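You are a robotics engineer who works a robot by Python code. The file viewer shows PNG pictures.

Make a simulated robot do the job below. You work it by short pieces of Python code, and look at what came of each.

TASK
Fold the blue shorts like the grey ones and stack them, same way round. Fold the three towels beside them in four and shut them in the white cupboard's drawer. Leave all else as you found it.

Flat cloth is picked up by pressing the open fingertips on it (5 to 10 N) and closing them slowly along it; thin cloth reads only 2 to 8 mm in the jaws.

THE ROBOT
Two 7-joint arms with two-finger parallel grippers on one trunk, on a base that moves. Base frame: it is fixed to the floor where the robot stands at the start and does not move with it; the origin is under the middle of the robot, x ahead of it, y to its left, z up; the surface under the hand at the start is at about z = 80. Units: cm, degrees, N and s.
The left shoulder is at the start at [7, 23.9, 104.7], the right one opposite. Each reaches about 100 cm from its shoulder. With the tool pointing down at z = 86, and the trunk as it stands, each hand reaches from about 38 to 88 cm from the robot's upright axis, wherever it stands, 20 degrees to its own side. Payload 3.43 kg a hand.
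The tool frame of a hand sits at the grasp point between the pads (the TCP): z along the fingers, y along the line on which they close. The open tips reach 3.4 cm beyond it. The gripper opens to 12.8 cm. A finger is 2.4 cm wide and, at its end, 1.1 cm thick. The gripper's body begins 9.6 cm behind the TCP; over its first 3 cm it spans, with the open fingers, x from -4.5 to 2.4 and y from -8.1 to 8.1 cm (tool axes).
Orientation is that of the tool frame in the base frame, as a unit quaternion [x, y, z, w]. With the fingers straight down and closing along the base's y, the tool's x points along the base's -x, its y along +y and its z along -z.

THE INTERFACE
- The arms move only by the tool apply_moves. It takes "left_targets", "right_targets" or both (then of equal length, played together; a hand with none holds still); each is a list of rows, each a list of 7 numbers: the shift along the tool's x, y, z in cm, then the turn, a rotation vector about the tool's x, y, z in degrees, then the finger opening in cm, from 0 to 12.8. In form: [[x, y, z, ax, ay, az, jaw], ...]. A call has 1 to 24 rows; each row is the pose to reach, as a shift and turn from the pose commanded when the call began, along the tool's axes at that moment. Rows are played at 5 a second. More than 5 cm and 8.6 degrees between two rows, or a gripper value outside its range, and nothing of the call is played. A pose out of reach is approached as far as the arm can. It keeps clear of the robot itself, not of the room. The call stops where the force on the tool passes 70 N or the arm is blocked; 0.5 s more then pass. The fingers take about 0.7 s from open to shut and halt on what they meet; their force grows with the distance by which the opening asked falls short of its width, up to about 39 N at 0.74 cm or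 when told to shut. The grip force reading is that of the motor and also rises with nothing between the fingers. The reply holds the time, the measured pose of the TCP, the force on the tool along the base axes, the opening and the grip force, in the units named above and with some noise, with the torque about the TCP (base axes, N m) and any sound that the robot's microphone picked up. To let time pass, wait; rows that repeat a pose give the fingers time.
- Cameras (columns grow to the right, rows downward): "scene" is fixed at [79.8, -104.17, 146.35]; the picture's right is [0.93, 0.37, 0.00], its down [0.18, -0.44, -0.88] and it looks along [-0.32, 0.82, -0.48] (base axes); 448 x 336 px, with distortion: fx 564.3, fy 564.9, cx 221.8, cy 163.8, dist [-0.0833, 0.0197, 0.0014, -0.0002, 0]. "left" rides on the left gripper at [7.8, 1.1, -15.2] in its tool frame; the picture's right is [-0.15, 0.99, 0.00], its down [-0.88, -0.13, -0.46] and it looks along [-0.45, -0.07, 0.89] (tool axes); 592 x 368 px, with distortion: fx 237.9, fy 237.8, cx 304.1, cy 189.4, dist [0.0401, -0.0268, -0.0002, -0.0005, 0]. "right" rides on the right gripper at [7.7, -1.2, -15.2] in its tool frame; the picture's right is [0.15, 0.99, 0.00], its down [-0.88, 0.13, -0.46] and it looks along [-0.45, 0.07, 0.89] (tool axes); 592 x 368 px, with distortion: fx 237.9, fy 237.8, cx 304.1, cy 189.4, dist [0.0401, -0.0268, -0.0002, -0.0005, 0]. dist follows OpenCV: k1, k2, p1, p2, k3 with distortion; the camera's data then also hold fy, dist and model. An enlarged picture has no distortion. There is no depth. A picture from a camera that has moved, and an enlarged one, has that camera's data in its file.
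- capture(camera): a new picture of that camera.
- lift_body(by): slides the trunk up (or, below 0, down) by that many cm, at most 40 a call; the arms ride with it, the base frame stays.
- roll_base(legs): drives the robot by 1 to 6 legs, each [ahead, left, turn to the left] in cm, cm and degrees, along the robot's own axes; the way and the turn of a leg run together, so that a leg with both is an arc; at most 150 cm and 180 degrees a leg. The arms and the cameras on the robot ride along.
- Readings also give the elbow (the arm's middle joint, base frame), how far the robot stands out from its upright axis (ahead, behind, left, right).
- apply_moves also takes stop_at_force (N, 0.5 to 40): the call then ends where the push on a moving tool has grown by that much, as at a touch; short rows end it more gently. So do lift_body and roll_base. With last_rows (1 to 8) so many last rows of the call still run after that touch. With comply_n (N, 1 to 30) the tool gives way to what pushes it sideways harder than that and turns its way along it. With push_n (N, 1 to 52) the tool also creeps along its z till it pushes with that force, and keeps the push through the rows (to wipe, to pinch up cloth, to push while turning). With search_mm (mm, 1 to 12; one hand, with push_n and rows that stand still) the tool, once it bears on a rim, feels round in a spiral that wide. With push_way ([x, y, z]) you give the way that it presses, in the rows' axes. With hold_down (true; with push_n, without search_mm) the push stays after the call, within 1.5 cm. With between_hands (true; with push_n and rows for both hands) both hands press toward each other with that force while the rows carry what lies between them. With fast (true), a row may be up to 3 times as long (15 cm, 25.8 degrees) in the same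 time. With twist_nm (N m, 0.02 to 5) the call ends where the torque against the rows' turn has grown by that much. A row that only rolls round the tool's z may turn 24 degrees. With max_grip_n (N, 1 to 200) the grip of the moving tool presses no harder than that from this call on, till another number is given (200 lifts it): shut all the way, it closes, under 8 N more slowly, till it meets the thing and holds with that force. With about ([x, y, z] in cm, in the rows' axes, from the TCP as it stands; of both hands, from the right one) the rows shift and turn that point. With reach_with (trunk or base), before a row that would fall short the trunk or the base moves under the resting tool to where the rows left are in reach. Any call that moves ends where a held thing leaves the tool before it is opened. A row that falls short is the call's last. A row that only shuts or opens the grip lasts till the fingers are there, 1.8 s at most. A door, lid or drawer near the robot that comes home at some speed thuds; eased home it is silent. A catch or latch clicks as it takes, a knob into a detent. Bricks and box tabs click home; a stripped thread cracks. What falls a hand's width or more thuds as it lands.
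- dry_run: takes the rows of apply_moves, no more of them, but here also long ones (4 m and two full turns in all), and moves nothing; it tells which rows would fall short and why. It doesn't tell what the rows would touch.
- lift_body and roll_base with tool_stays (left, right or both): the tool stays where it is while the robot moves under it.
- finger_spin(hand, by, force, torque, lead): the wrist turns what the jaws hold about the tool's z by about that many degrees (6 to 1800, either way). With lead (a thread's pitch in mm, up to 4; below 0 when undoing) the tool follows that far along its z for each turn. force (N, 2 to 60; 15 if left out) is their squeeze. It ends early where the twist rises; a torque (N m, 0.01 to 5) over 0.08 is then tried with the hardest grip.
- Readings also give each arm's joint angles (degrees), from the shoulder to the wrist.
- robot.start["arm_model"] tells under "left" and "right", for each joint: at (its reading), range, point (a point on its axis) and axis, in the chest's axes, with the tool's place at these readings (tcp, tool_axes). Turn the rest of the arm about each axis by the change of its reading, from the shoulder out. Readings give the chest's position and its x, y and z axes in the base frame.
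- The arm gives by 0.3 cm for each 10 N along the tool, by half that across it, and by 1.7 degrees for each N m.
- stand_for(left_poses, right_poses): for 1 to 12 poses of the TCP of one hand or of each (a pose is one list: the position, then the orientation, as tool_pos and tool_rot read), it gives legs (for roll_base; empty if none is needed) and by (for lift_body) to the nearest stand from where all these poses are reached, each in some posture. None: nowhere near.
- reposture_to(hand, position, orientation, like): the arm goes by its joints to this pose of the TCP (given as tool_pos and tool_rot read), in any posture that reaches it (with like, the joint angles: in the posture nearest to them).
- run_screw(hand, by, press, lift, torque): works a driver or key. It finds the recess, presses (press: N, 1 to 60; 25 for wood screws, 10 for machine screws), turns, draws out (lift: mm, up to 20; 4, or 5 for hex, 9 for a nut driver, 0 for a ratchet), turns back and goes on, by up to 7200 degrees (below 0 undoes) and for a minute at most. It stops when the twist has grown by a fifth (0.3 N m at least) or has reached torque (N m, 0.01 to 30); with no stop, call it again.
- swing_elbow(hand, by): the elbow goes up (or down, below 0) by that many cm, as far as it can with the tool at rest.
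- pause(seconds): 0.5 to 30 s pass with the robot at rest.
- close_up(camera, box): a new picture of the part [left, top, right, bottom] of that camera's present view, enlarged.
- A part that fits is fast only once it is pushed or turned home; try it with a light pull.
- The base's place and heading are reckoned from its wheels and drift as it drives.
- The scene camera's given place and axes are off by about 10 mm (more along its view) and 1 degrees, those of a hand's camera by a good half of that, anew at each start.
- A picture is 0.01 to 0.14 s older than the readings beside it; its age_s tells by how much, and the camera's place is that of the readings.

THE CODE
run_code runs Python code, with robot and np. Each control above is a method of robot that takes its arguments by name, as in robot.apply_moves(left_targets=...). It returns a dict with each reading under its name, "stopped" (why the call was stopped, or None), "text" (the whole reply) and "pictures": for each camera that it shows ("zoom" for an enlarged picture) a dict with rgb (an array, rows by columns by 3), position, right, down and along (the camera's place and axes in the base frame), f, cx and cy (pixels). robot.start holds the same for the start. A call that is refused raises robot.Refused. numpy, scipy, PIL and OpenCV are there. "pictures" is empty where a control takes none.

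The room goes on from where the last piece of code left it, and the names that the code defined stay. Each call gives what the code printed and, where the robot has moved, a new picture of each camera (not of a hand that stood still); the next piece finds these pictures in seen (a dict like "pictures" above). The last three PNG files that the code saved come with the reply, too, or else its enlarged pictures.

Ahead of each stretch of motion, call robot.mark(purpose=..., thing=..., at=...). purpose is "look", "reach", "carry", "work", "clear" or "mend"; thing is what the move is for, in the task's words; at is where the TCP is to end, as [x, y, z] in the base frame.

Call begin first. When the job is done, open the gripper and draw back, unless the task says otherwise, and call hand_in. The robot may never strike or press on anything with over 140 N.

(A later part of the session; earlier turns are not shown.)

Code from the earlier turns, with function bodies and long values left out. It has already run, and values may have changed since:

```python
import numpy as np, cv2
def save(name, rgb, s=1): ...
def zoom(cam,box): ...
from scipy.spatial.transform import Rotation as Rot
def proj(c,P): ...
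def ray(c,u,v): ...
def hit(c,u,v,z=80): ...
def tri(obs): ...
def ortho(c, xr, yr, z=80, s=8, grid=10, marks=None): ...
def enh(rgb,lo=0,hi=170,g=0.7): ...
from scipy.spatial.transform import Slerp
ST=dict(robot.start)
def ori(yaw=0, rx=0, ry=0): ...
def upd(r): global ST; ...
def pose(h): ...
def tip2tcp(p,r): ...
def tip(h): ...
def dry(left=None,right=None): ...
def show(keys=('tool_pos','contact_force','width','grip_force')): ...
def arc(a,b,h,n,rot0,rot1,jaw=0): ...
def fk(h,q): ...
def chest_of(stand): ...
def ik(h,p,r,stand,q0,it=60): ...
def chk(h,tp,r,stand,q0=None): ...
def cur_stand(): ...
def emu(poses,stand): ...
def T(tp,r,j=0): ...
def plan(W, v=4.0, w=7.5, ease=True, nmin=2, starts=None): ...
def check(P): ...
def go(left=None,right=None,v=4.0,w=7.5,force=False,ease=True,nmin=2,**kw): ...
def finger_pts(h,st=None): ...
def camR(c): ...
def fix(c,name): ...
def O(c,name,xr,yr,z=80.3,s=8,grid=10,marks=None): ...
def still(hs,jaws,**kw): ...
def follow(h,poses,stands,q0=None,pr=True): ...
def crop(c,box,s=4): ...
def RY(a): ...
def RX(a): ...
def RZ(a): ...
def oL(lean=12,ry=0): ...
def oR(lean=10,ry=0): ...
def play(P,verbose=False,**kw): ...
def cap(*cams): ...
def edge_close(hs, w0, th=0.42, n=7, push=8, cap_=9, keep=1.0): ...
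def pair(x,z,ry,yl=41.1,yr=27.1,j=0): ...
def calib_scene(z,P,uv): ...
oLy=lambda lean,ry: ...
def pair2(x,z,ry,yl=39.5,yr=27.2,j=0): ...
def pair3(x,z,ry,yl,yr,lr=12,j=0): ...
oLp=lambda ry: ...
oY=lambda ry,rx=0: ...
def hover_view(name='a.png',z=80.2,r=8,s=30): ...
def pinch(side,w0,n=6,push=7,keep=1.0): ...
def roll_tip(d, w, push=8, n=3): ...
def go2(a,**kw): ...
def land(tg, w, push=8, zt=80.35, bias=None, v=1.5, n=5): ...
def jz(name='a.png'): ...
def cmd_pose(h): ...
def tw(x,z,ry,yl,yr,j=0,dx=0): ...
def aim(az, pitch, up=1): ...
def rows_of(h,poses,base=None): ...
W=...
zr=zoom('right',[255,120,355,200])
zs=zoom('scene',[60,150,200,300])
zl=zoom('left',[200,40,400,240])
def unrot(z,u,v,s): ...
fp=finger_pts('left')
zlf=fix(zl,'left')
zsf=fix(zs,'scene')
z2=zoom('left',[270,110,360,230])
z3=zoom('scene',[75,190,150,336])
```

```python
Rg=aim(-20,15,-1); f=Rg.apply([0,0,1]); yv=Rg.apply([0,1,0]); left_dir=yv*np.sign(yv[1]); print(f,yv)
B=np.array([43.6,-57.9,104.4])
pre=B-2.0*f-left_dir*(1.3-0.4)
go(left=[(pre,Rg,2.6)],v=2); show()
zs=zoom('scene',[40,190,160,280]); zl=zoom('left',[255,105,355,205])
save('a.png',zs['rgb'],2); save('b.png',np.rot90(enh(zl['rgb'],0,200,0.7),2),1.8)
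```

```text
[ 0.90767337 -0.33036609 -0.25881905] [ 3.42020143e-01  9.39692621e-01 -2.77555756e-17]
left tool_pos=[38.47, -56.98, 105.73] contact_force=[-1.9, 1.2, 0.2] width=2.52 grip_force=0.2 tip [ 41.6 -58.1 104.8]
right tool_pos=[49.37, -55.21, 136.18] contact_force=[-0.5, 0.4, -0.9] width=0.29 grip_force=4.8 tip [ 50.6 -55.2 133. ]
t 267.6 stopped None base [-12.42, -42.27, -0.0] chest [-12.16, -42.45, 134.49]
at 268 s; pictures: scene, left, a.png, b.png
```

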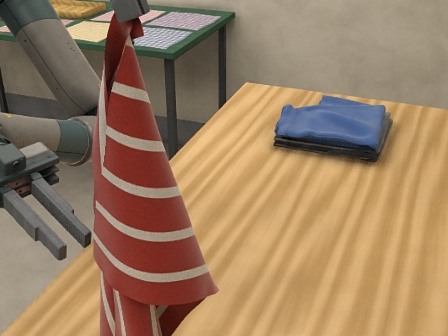

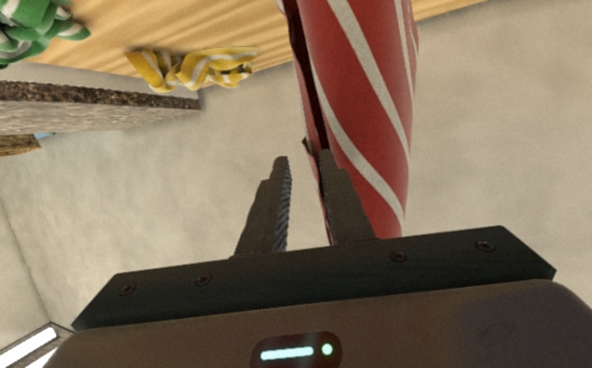

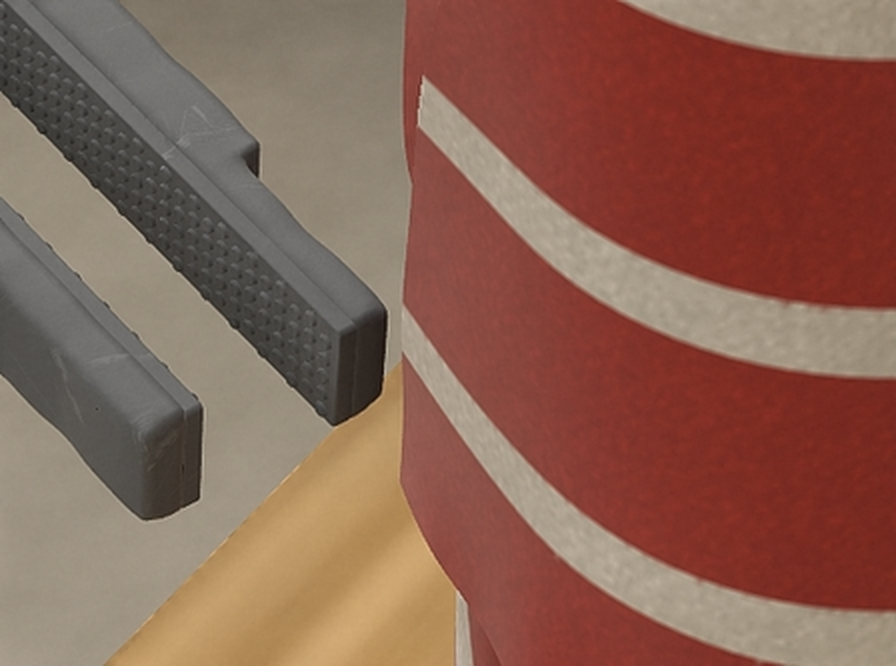

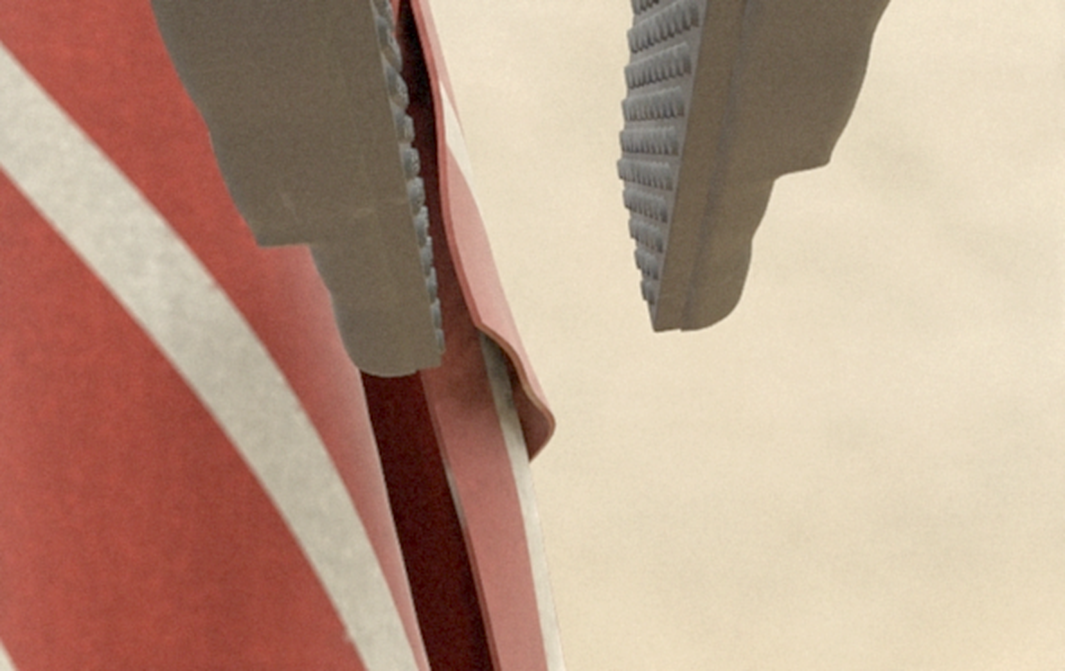

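```python
t0=tip('left'); g=t0+3.7*f-0.15*left_dir+[0,0,0.2]
go(left=[(g,Rg,2.6)],v=1.0)
go(left=[(g+0.8*left_dir,Rg,0.4),(g+0.9*left_dir,Rg,0)],v=0.3,nmin=4); show()
zs=zoom('scene',[40,190,160,280]); zl=zoom('left',[255,105,355,205])
save('a.png',zs['rgb'],2); save('b.png',np.rot90(enh(zl['rgb'],0,200,0.7),2),1.8)
```

```text
left tool_pos=[42.08, -57.52, 104.9] contact_force=[-2.3, 0.8, 0.5] width=0.16 grip_force=39.2 tip [ 45.2 -58.6 104. ]
right tool_pos=[49.37, -55.22, 136.18] contact_force=[-0.6, 0.5, -0.8] width=0.29 grip_force=5.1 tip [ 50.6 -55.2 133. ]
t 270.9 stopped None base [-12.42, -42.27, -0.0] chest [-12.14, -42.45, 134.4]
at 271 s; pictures: scene, left, a.png, b.png
```

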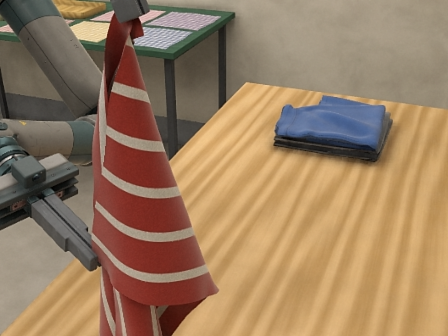

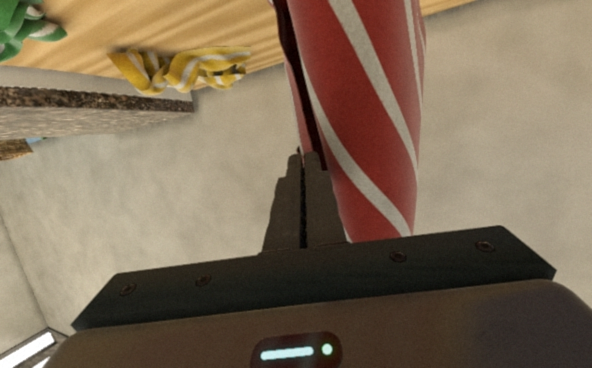

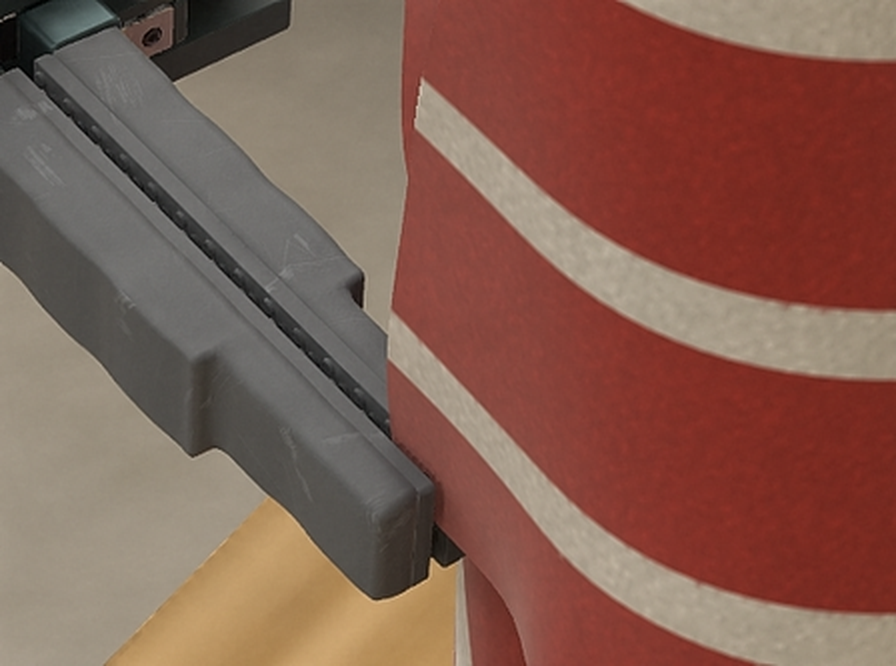

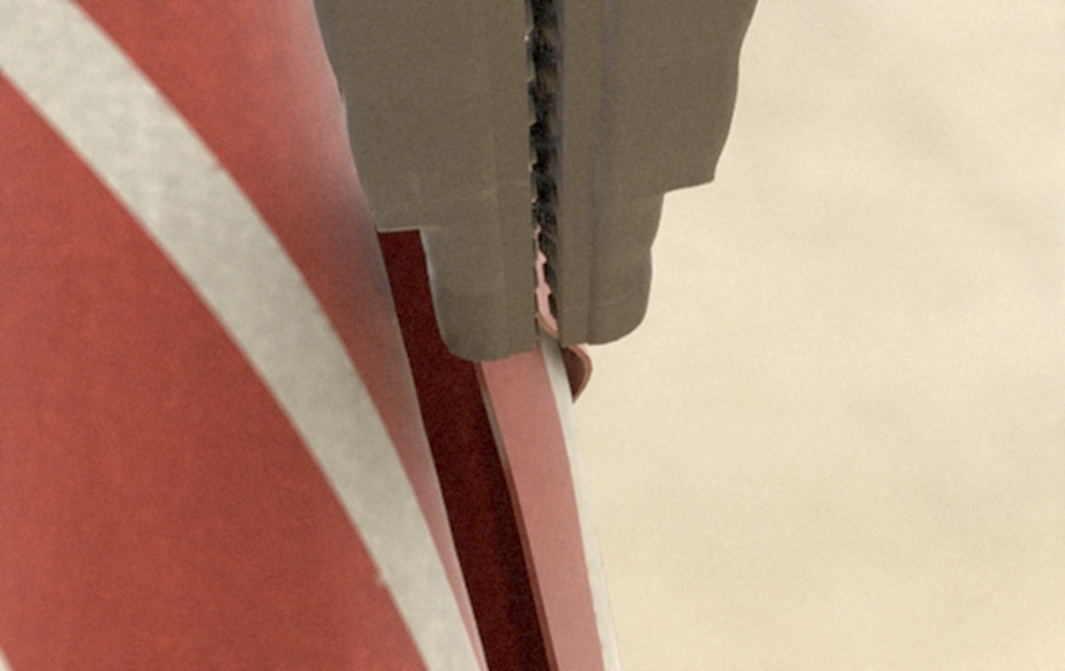

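```python
RLf=RY(-22)*ori(yaw=-90,rx=-8); ls=Slerp([0,1],Rot.concatenate([pose('left')[1],RLf]))
A=np.array([50.6,-55.2,133]); A2=np.array([50,-56,134])
Lp=[np.array(p) for p in([37,-57,108.5],[33.5,-46,115],[41,-32,124],[50,-28.5,134])]
print([np.linalg.norm(p-A).round(1) for p in Lp])
go(left=[(p,ls(t),0) for p,t in zip(Lp,(0.12,0.4,0.75,1))],right=[(A+(A2-A)*t,RY(-22)*ori(yaw=-185),0) for t in(0.1,0.4,0.7,1)],v=2.5,w=6); show()
upd(robot.pause(seconds=1))
```

```text
[np.float64(28.1), np.float64(26.5), np.float64(26.7), np.float64(26.7)]
DRY: left hand would fall short: row 8, 9, 10, 11, 12, 13, 14, 15, 16, 17, 18, 19, 20, 21, 22, 23 (row 8: joint 4 at its end (1 is at the shoulder); short by 2.5 cm and 4.0 degrees; another posture of the arm reaches the last pose; with reach_with the robot looks for a place from which the rows are in reach) of 24
Traceback (most recent call last):
  File "code104", line 6, in <module>
    go(left=[(p,ls(t),0) for p,t in zip(Lp,(0.12,0.4,0.75,1))],right=[(A+(A2-A)*t,RY(-22)*ori(yaw=-185),0) for t in(0.1,0.4,0.7,1)],v=2.5,w=6); show()
    ~~^^^^^^^^^^^^^^^^^^^^^^^^^^^^^^^^^^^^^^^^^^^^^^^^^^^^^^^^^^^^^^^^^^^^^^^^^^^^^^^^^^^^^^^^^^^^^^^^^^^^^^^^^^^^^^^^^^^^^^^^^^^^^^^^^^^^^^^^
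  File "code10", line 52, in go
    if not check(P) and not force: raise RuntimeError('not in reach')
                                   ^^^^^^^^^^^^^^^^^^^^^^^^^^^^^^^^^^
RuntimeError: not in reach
at 271 s; pictures: scene
```

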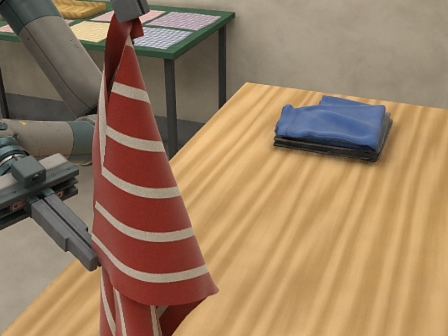

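```python
Lp=[np.array(p) for p in([44,-57,109],[44,-47,116],[49,-35,124],[55,-29.5,134])]
Rp=[np.array(p) for p in([57,-55,133],[60,-56,133],[58,-57,133.5],[55,-57,134])]
print([np.linalg.norm(p-q).round(1) for p,q in zip(Lp,Rp)])
go(left=[(p,ls(t),0) for p,t in zip(Lp,(0.2,0.55,0.85,1))],right=[(p,RY(-22)*ori(yaw=-185),0) for p in Rp],v=2.5,w=6); show()
upd(robot.pause(seconds=1))
```

```text
[np.float64(27.4), np.float64(25.0), np.float64(25.6), np.float64(27.5)]
left tool_pos=[53.85, -28.85, 137.05] contact_force=[-0.9, -0.6, 0.2] width=0.16 grip_force=39.2 tip [ 55.1 -29.3 133.9]
right tool_pos=[53.73, -56.86, 137.16] contact_force=[-0.8, 0.6, -0.6] width=0.29 grip_force=4.8 tip [ 55.  -56.9 134. ]
t 276.3 stopped None base [-12.42, -42.27, -0.0] chest [-12.04, -42.32, 134.41]
at 278 s; pictures: scene, right, left
```

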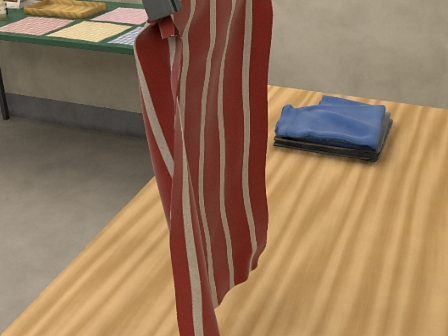

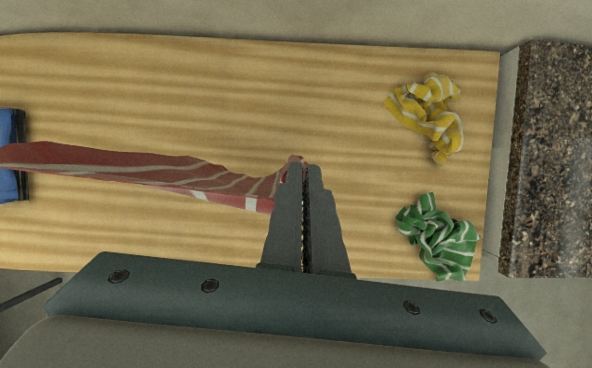

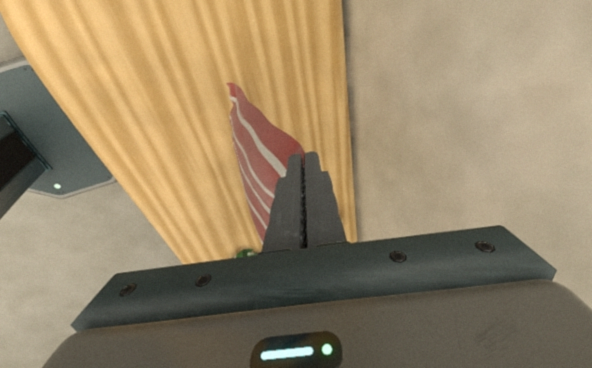

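```python
save('b.png',zoom('scene',[110,0,250,105])['rgb'],2)
tr=tip('right')
go(right=[(tr,RY(-22)*ori(yaw=-185+185*k/3),0) for k in(1,2,3)],w=8); upd(robot.pause(seconds=1)); show()
save('a.png',zoom('scene',[110,0,250,105])['rgb'],2)
```

```text
left tool_pos=[53.69, -30.01, 136.98] contact_force=[-1.5, -30.8, 0.4] width=0.16 grip_force=39.4 tip [ 54.9 -30.6 133.9]
right tool_pos=[53.72, -55.97, 137.26] contact_force=[0.6, 31.3, 0.3] width=0.39 grip_force=9.1 tip [ 55.  -55.9 134.1]
t 287.0 stopped None base [-12.42, -42.27, -0.0] chest [-12.02, -42.33, 134.37]
at 287 s; pictures: scene, right, left, b.png, a.png
```

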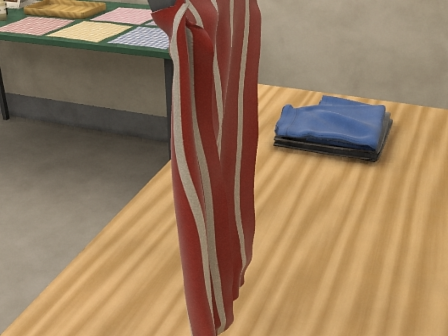

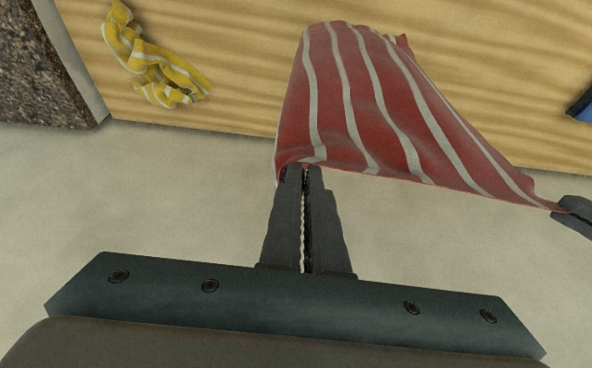

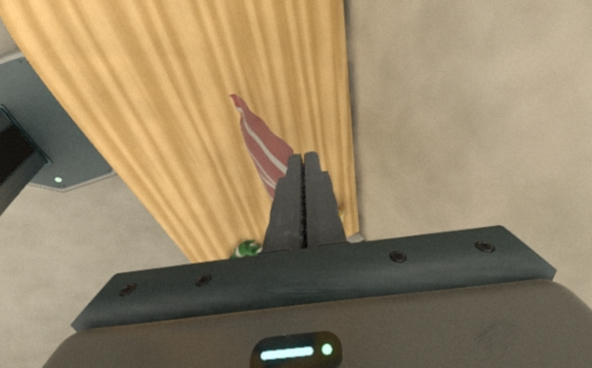

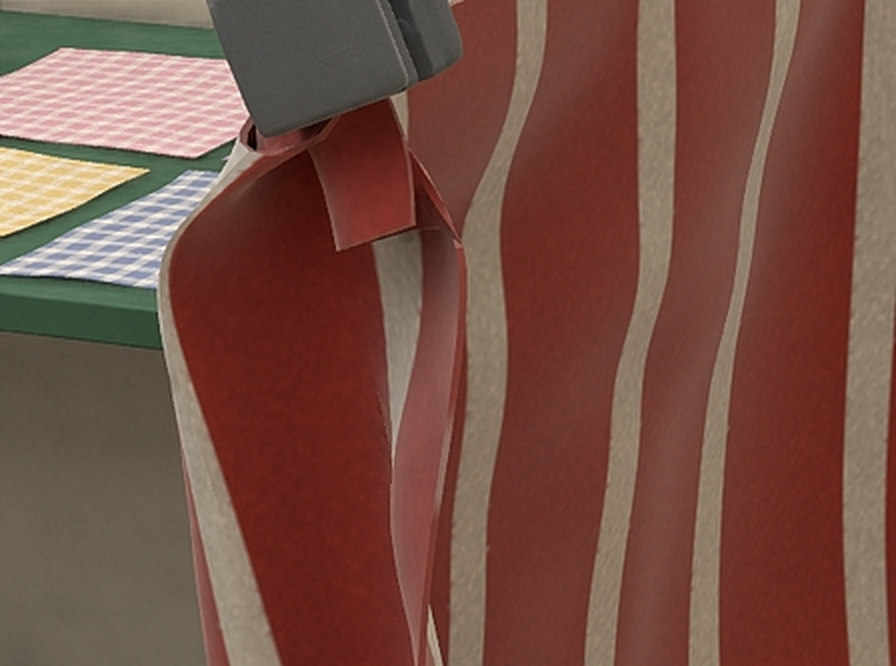

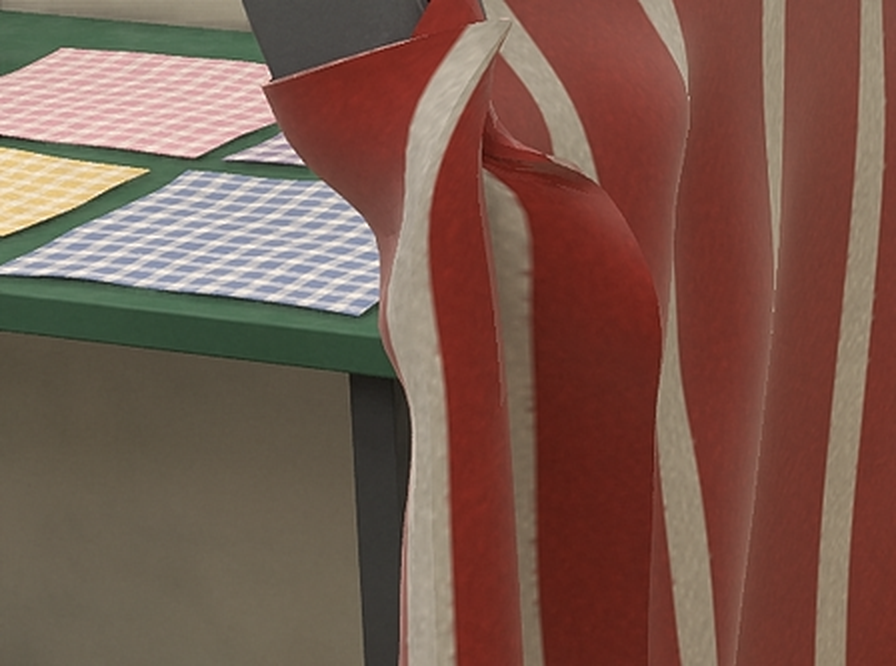

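```python
go(right=[([55,-55.2,134],RY(-22)*ori(yaw=-70),0),([55,-55.4,134],RY(-22)*ori(yaw=-160),0),([55,-56,134],RY(-22)*ori(yaw=-255),0)],w=8); upd(robot.pause(seconds=1)); show()
save('a.png',zoom('scene',[110,0,250,105])['rgb'],2); print(ST['right_joint angles'])
```

```text
left tool_pos=[53.85, -28.89, 137.0] contact_force=[0.3, -0.1, 0.6] width=0.16 grip_force=39.1 tip [ 55.1 -29.4 133.9]
right tool_pos=[53.74, -55.97, 137.11] contact_force=[-0.9, 0.5, -0.6] width=0.29 grip_force=4.9 tip [ 55. -56. 134.]
t 297.7 stopped None base [-12.42, -42.27, -0.0] chest [-12.03, -42.31, 134.43]
[139.3, 23.9, -125.7, 95.7, -65.5, 66.0, 133.3]
at 298 s; pictures: scene, right, left, a.png
```

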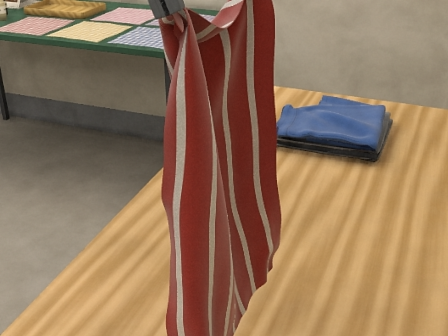

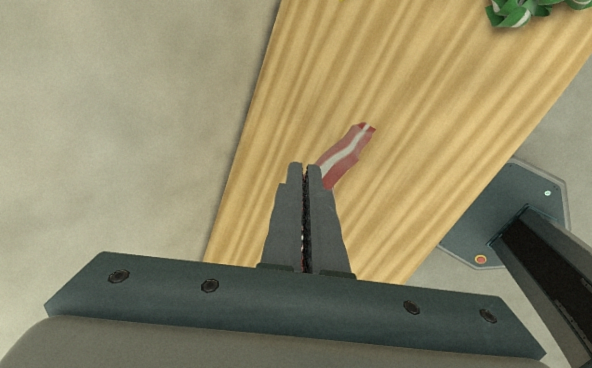

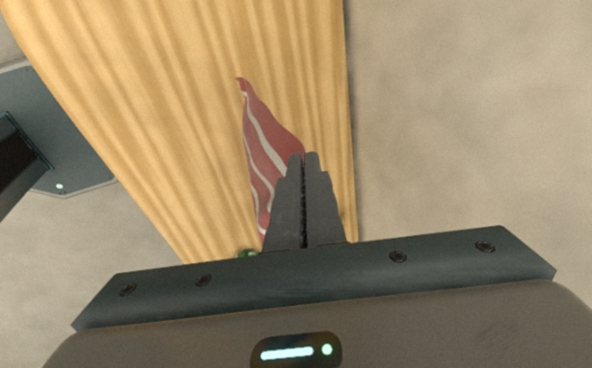

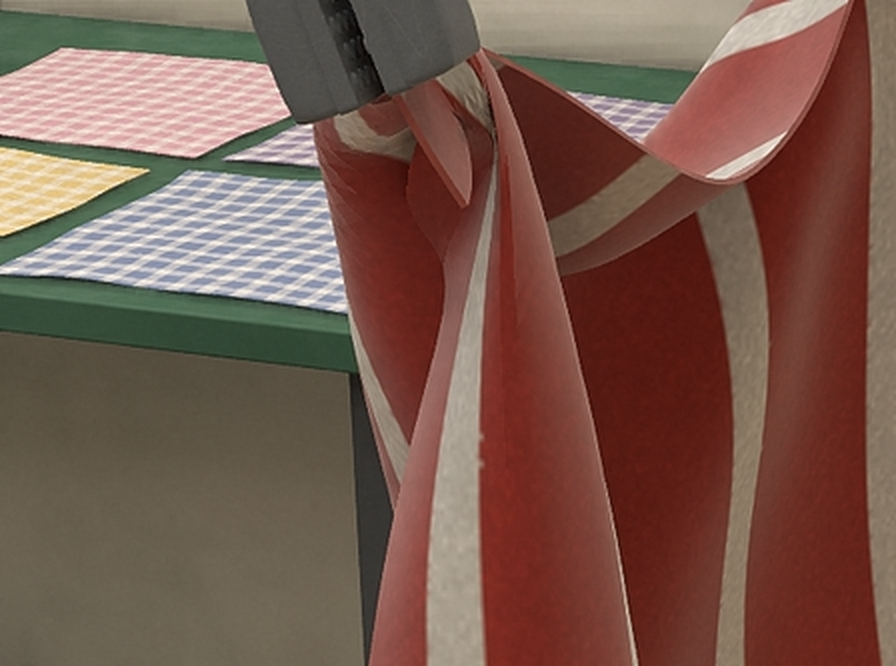

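```python
oRr=lambda ry,lean=10: RY(ry)*ori(yaw=-285,rx=lean)
go(right=[([55,-57,134],oRr(-22),0)],w=8)
go(left=[([55,-27.5,134],RLf,0)],right=[([55,-60.5,134],oRr(-22),0)],v=0.5,stop_at_force=3); upd(robot.pause(seconds=1)); show()
save('a.png',zoom('scene',[90,0,330,336])['rgb'],2.2); print(ST['right_joint angles'])
```

```text
["stopped in row 9 (right hand): the force on the tool changed by as much as was asked; the commanded pose now lies on the row's line, as far along as the tool got"]
STOPPED stopped in row 9 (right hand): the force on the tool changed by as much as was asked; the commanded pose now lies on the row's line, as far along as the tool got
left tool_pos=[53.74, -27.38, 137.15] contact_force=[-0.8, -2.4, 0.9] width=0.16 grip_force=38.8 tip [ 55.  -27.9 134. ]
right tool_pos=[53.65, -60.63, 137.12] contact_force=[-0.7, 2.5, -0.4] width=0.29 grip_force=5.0 tip [ 54.9 -60.  134. ]
t 303.5 stopped None base [-12.42, -42.27, -0.0] chest [-12.04, -42.35, 134.43]
[140.3, 33.6, -127.8, 98.0, -61.2, 59.6, 154.0]
at 304 s; pictures: scene, right, left, a.png
```

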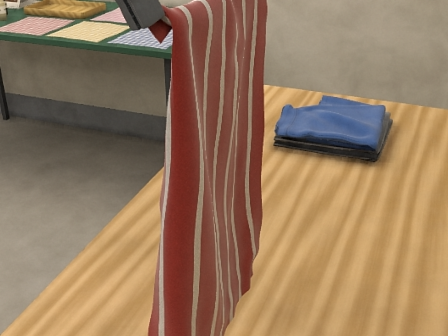

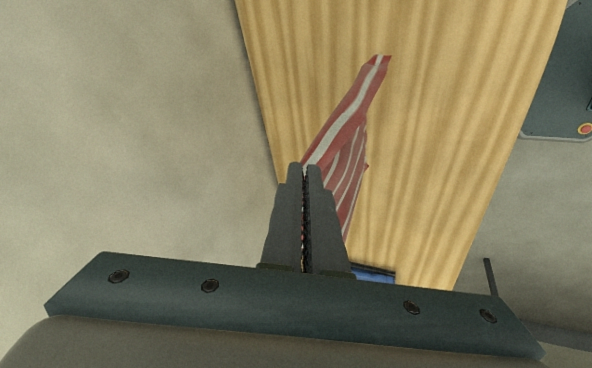

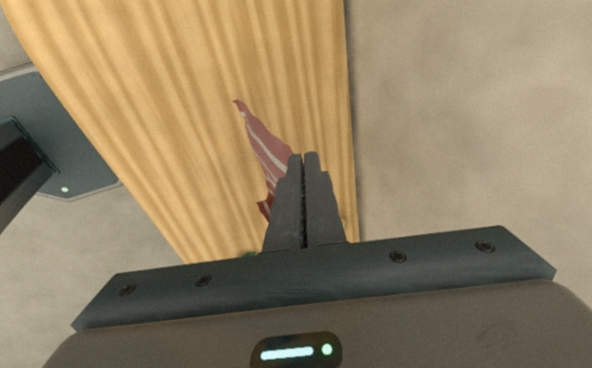

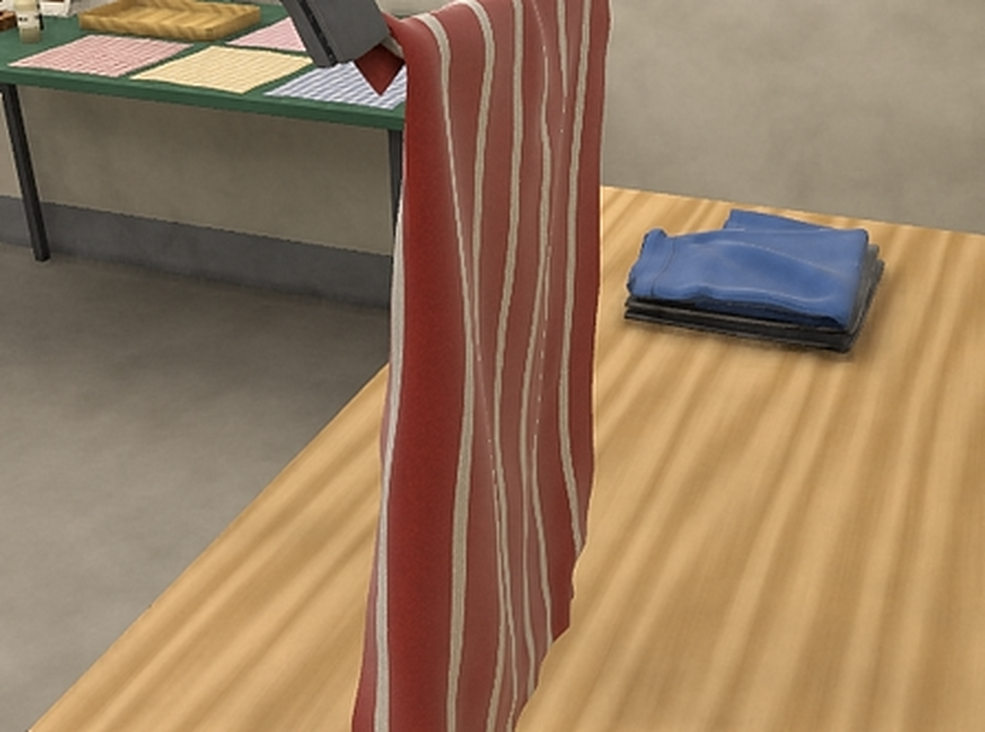

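```python
robot.mark(purpose='work',thing='red towel',at=[27,-28,85])
def rp(x,z,ry,yl=-28.3,yr=-59.7,j=0,yawr=-275): return ([x,yl,z],RY(ry)*ori(yaw=-90,rx=-8),j),([x,yr,z],RY(ry)*ori(yaw=yawr,rx=8),j)
st=(-29,-42.3,0,120)
path=[rp(38,120,-18),rp(17,108,-8),rp(40,104,-20),rp(63,102.5,-38),rp(50,99,-40),rp(28,82.5,-45),rp(23,85,-40)]
dry(emu([T(*p[0]) for p in path],st),emu([T(*p[1]) for p in path],st))
```

```text
every row is in reach
at 304 s; pictures: scene
```

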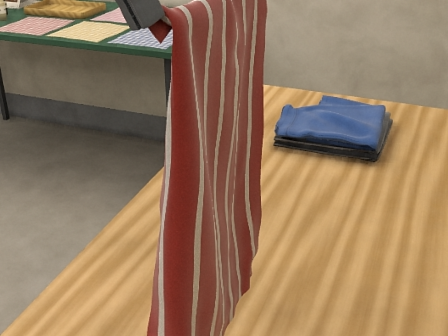

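```python
r=upd(robot.roll_base(legs=[[-17,0,0]]))
go2([rp(26,133,-15),rp(16.5,128,-8)],v=2.5)
r=upd(robot.lift_body(by=-14.5)); show()
save('b.png',cap('scene')['scene']['rgb'],1.5)
go2([rp(19,107,-9),rp(32,104.5,-16),rp(48,103,-28),rp(62,102.5,-38)],v=2.8); show()
```

```text
left tool_pos=[15.86, -27.79, 116.94] contact_force=[0.7, -1.2, 1.1] width=0.16 grip_force=38.7 tip [ 16.4 -28.3 113.6]
right tool_pos=[15.92, -60.03, 116.87] contact_force=[-0.5, 1.1, -0.2] width=0.29 grip_force=5.0 tip [ 16.4 -59.5 113.5]
t 313.7 stopped None base [-29.39, -42.38, -0.1] chest [-29.05, -42.26, 119.93]
left tool_pos=[59.92, -27.92, 104.82] contact_force=[-1.3, -0.4, 0.8] width=0.16 grip_force=39.3 tip [ 62.  -28.4 102.1]
right tool_pos=[59.97, -60.1, 105.15] contact_force=[-1.1, 0.4, -0.2] width=0.29 grip_force=5.1 tip [ 62.  -59.6 102.5]
t 318.6 stopped None base [-29.39, -42.38, -0.1] chest [-28.78, -42.26, 119.98]
at 319 s; pictures: scene, right, left, b.png
```

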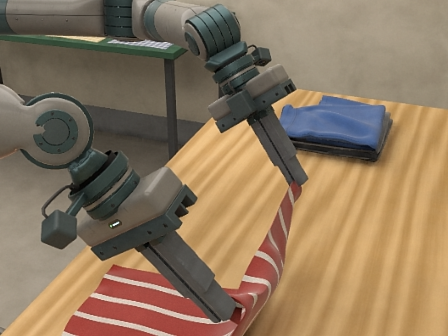

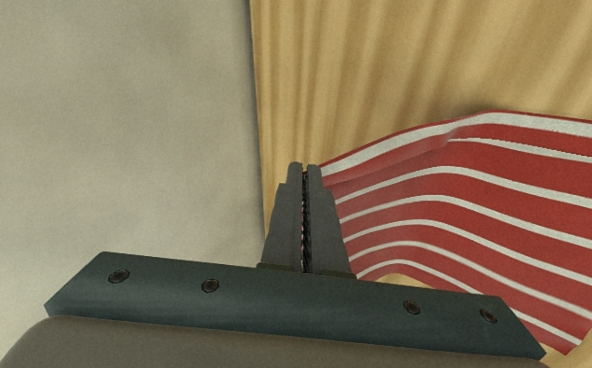

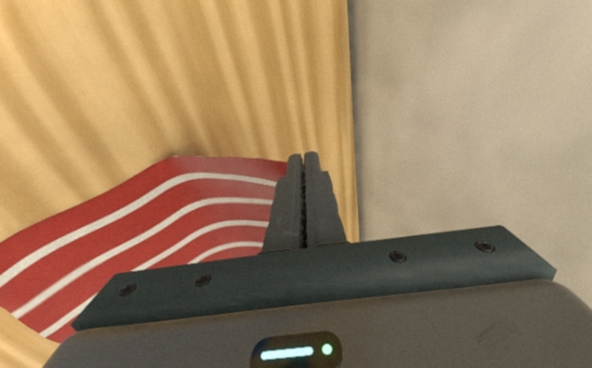

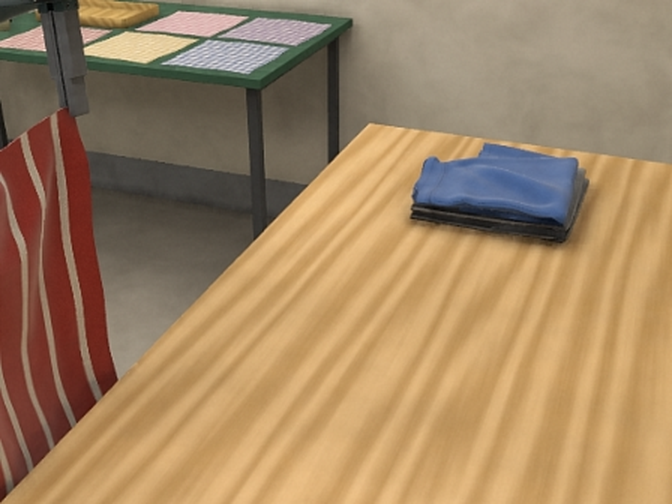

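```python
S18=dict(seen)
save('a.png',np.hstack([O(S18['left'],'left',(15,70),(-70,-18),z=80.2,s=10,grid=5),O(S18['right'],'right',(15,70),(-70,-18),z=80.2,s=10,grid=5)]))
save('b.png',zoom('right',[320,80,592,250])['rgb'],2)
```

```text
at 319 s; pictures: a.png, b.png
```

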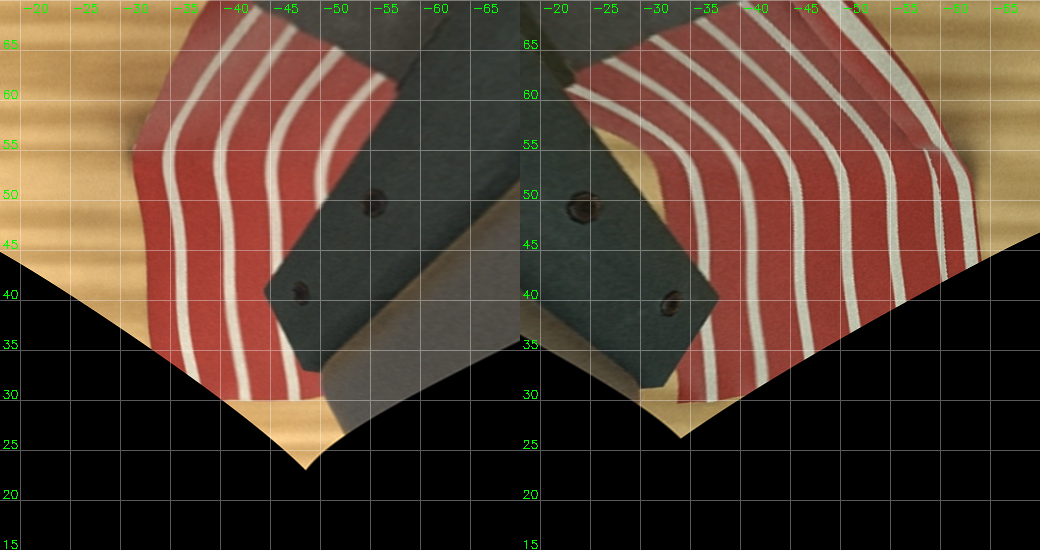

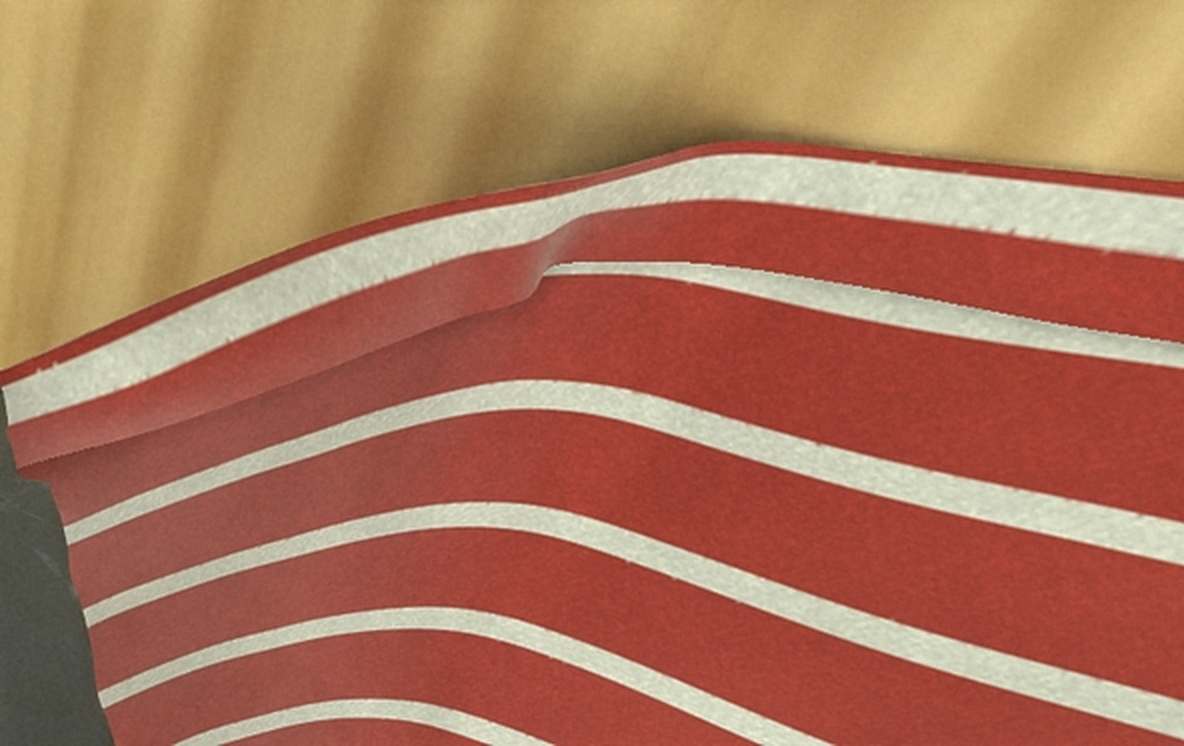

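```python
robot.mark(purpose='mend',thing='red towel',at=[77,-33,85])
r=upd(robot.roll_base(legs=[[24,-6,0]],tool_stays='both'))
go2([rp(71,93,-25,-31,-62.4),rp(77,85,-12,-32.8,-64.2),rp(79,81.6,-5,-33.3,-64.7)],v=2.5); show()
save('b.png',np.hstack([cap('left')['left']['rgb'],cap('right')['right']['rgb']]))
```

```text
left tool_pos=[79.09, -32.87, 84.9] contact_force=[0.0, -1.2, 1.6] width=0.16 grip_force=39.3 tip [ 79.4 -33.3  81.5]
right tool_pos=[78.94, -65.13, 84.91] contact_force=[-1.0, 0.4, -0.1] width=0.29 grip_force=4.6 tip [ 79.2 -64.7  81.6]
t 328.9 stopped None base [-5.93, -48.24, 0.1] chest [-5.18, -48.36, 119.87]
at 329 s; pictures: scene, right, left, b.png
```

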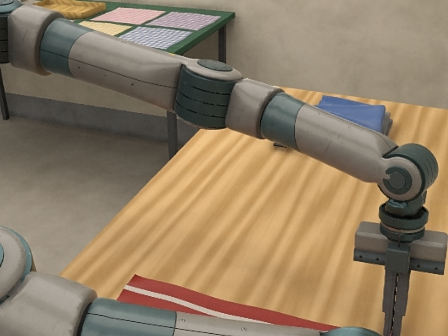

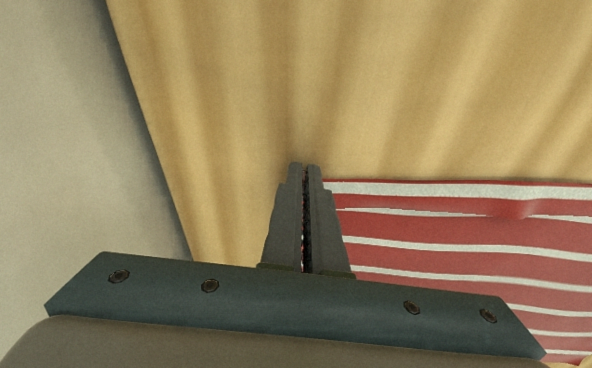

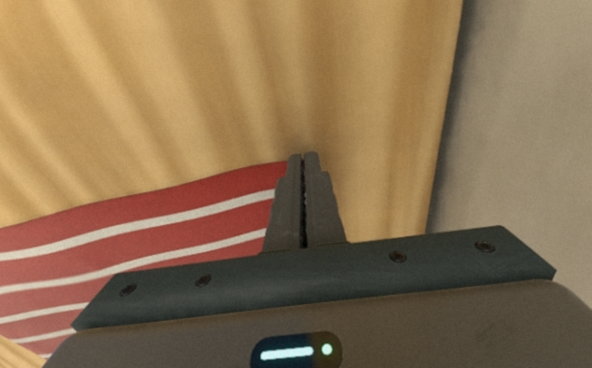

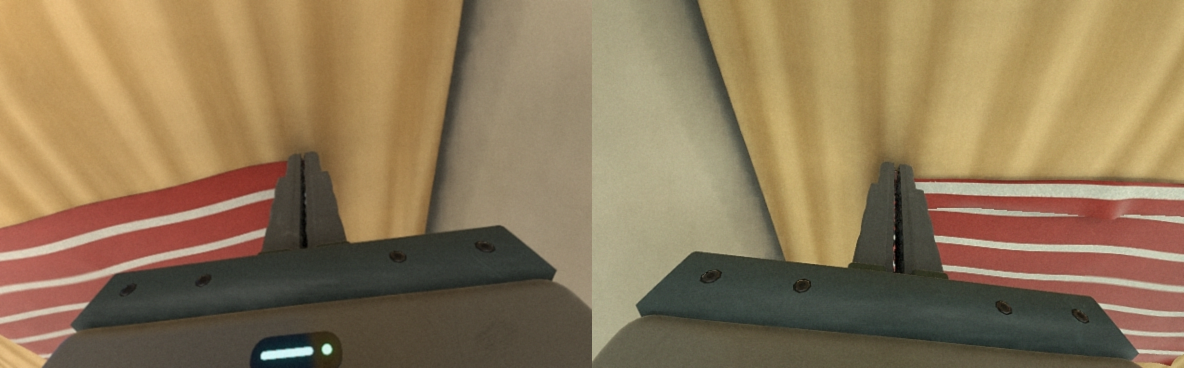

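```python
go2([rp(79.8,81.4,-5,-33.3,-64.7,2.2),rp(82,82,-10,-33.3,-64.9,2.6),rp(81,88,-12,-33.5,-65,2.6)],v=1.5)
W=dict(left=[([72,-37,94],RY(-8)*ori(yaw=-60),2),([62,-40,96],RY(-3)*ori(yaw=-30),1),([55,-42,93],ori(),0.5)],right=[([73,-66,94],RY(-8)*ori(yaw=-185),2),([63,-65,96],RY(-3)*ori(yaw=-95),1),([56,-63,95],ori(),0.5)])
go(**W,w=8.2); show()
S19=cap('left','right')
save('a.png',np.hstack([O(S19['left'],'left',(22,88),(-76,-24),z=80.2,s=11,grid=5),O(S19['right'],'right',(22,88),(-76,-24),z=80.2,s=11,grid=5)]))
```

```text
DRY: left hand would fall short: row 2 (row 2: the arm is stretched; short by 1.8 cm and 3.0 degrees; another posture of the arm reaches the last pose; with reach_with the robot looks for a place from which the rows are in reach)
right hand would fall short: row 2 (row 2: the arm is stretched; short by 1.6 cm and 3.0 degrees; another posture of the arm reaches the last pose; with reach_with the robot looks for a place from which the rows are in reach) of 8
Traceback (most recent call last):
  File "code113", line 2, in <module>
    go2([rp(79.8,81.4,-5,-33.3,-64.7,2.2),rp(82,82,-10,-33.3,-64.9,2.6),rp(81,88,-12,-33.5,-65,2.6)],v=1.5)
    ~~~^^^^^^^^^^^^^^^^^^^^^^^^^^^^^^^^^^^^^^^^^^^^^^^^^^^^^^^^^^^^^^^^^^^^^^^^^^^^^^^^^^^^^^^^^^^^^^^^^^^^
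  File "code78", line 4, in go2
    def go2(a,**kw): return go(left=[p[0] for p in a],right=[p[1] for p in a],**kw)
                            ~~^^^^^^^^^^^^^^^^^^^^^^^^^^^^^^^^^^^^^^^^^^^^^^^^^^^^^
  File "code10", line 52, in go
    if not check(P) and not force: raise RuntimeError('not in reach')
                                   ^^^^^^^^^^^^^^^^^^^^^^^^^^^^^^^^^^
RuntimeError: not in reach
at 329 s; pictures: scene
```

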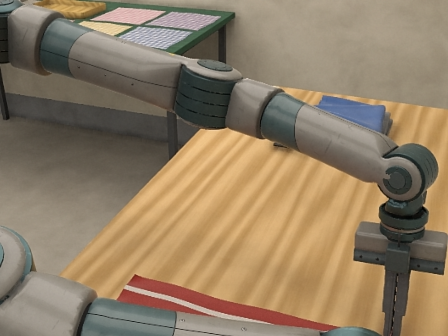

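```python
go2([rp(79.8,81.6,-12,-33.3,-64.7,2.2),rp(82,82.3,-19,-33.3,-64.9,2.6),rp(81,88,-17,-33.5,-65,2.6)],v=1.5)
W=dict(left=[([72,-37,94],RY(-8)*ori(yaw=-60),2),([62,-40,96],RY(-3)*ori(yaw=-30),1),([55,-42,93],ori(),0.5)],right=[([73,-66,94],RY(-8)*ori(yaw=-185),2),([63,-65,96],RY(-3)*ori(yaw=-95),1),([56,-63,95],ori(),0.5)])
go(**W,w=8.2); show()
S19=cap('left','right')
save('a.png',np.hstack([O(S19['left'],'left',(22,88),(-76,-24),z=80.2,s=11,grid=5),O(S19['right'],'right',(22,88),(-76,-24),z=80.2,s=11,grid=5)]))
```

```text
left tool_pos=[55.03, -41.99, 96.41] contact_force=[0.0, -0.4, 1.3] width=0.65 grip_force=0.0 tip [ 55. -42.  93.]
right tool_pos=[55.97, -63.03, 98.46] contact_force=[-0.2, 0.4, -0.3] width=0.57 grip_force=0.1 tip [ 56.  -63.   95.1]
t 339.4 stopped None base [-5.93, -48.24, 0.1] chest [-5.27, -48.38, 119.58]
at 339 s; pictures: scene, right, left, a.png
```

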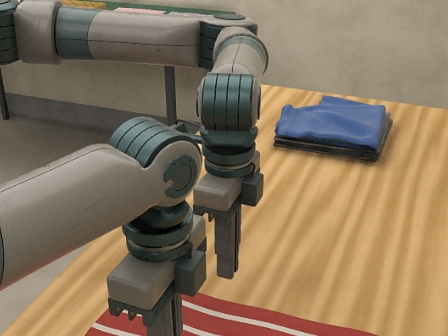

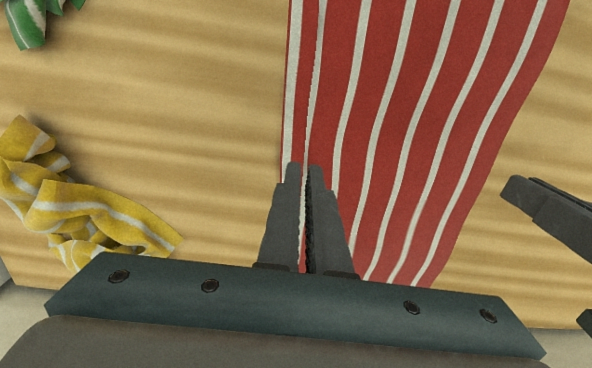

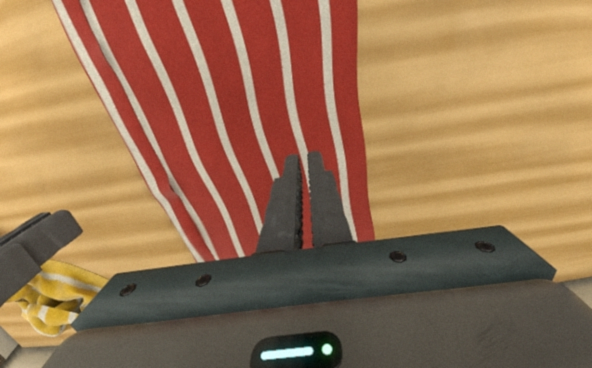

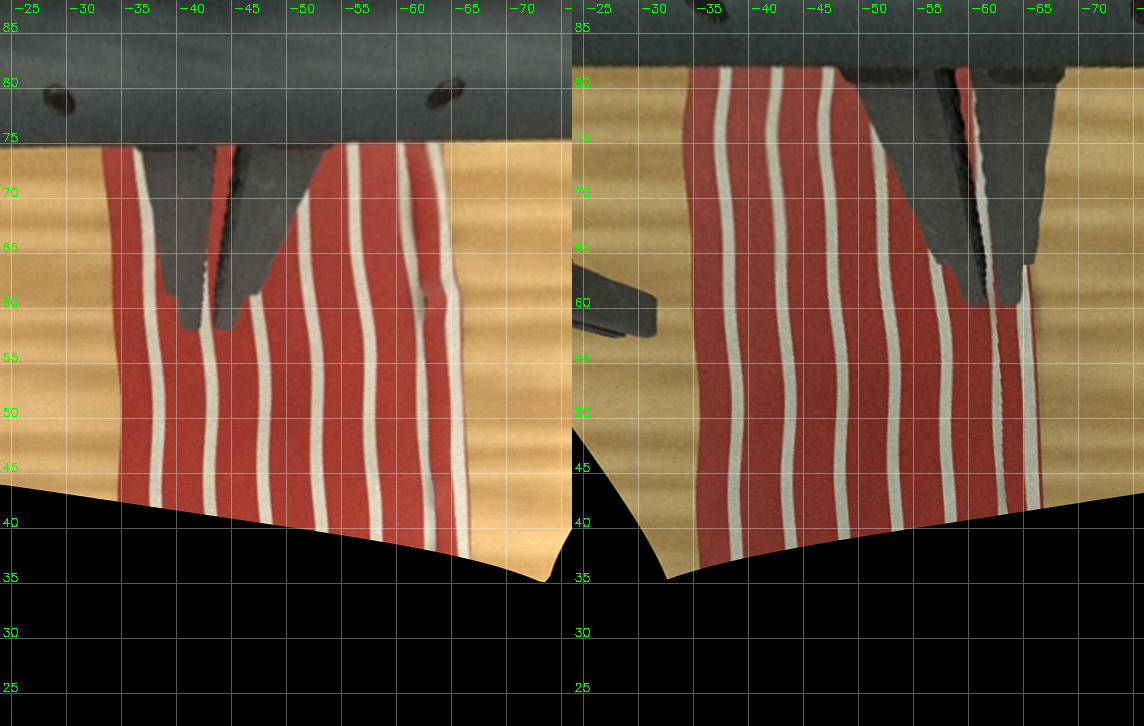

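```python
zl=zoom('left',[50,20,230,270]); save('a.png',zl['rgb'],2)
zr=zoom('right',[270,0,350,170]); save('b.png',zr['rgb'],2)
zl2=zoom('left',[130,140,230,265]); save('c.png',zl2['rgb'],2)
```

```text
at 339 s; pictures: a.png, b.png, c.png
```

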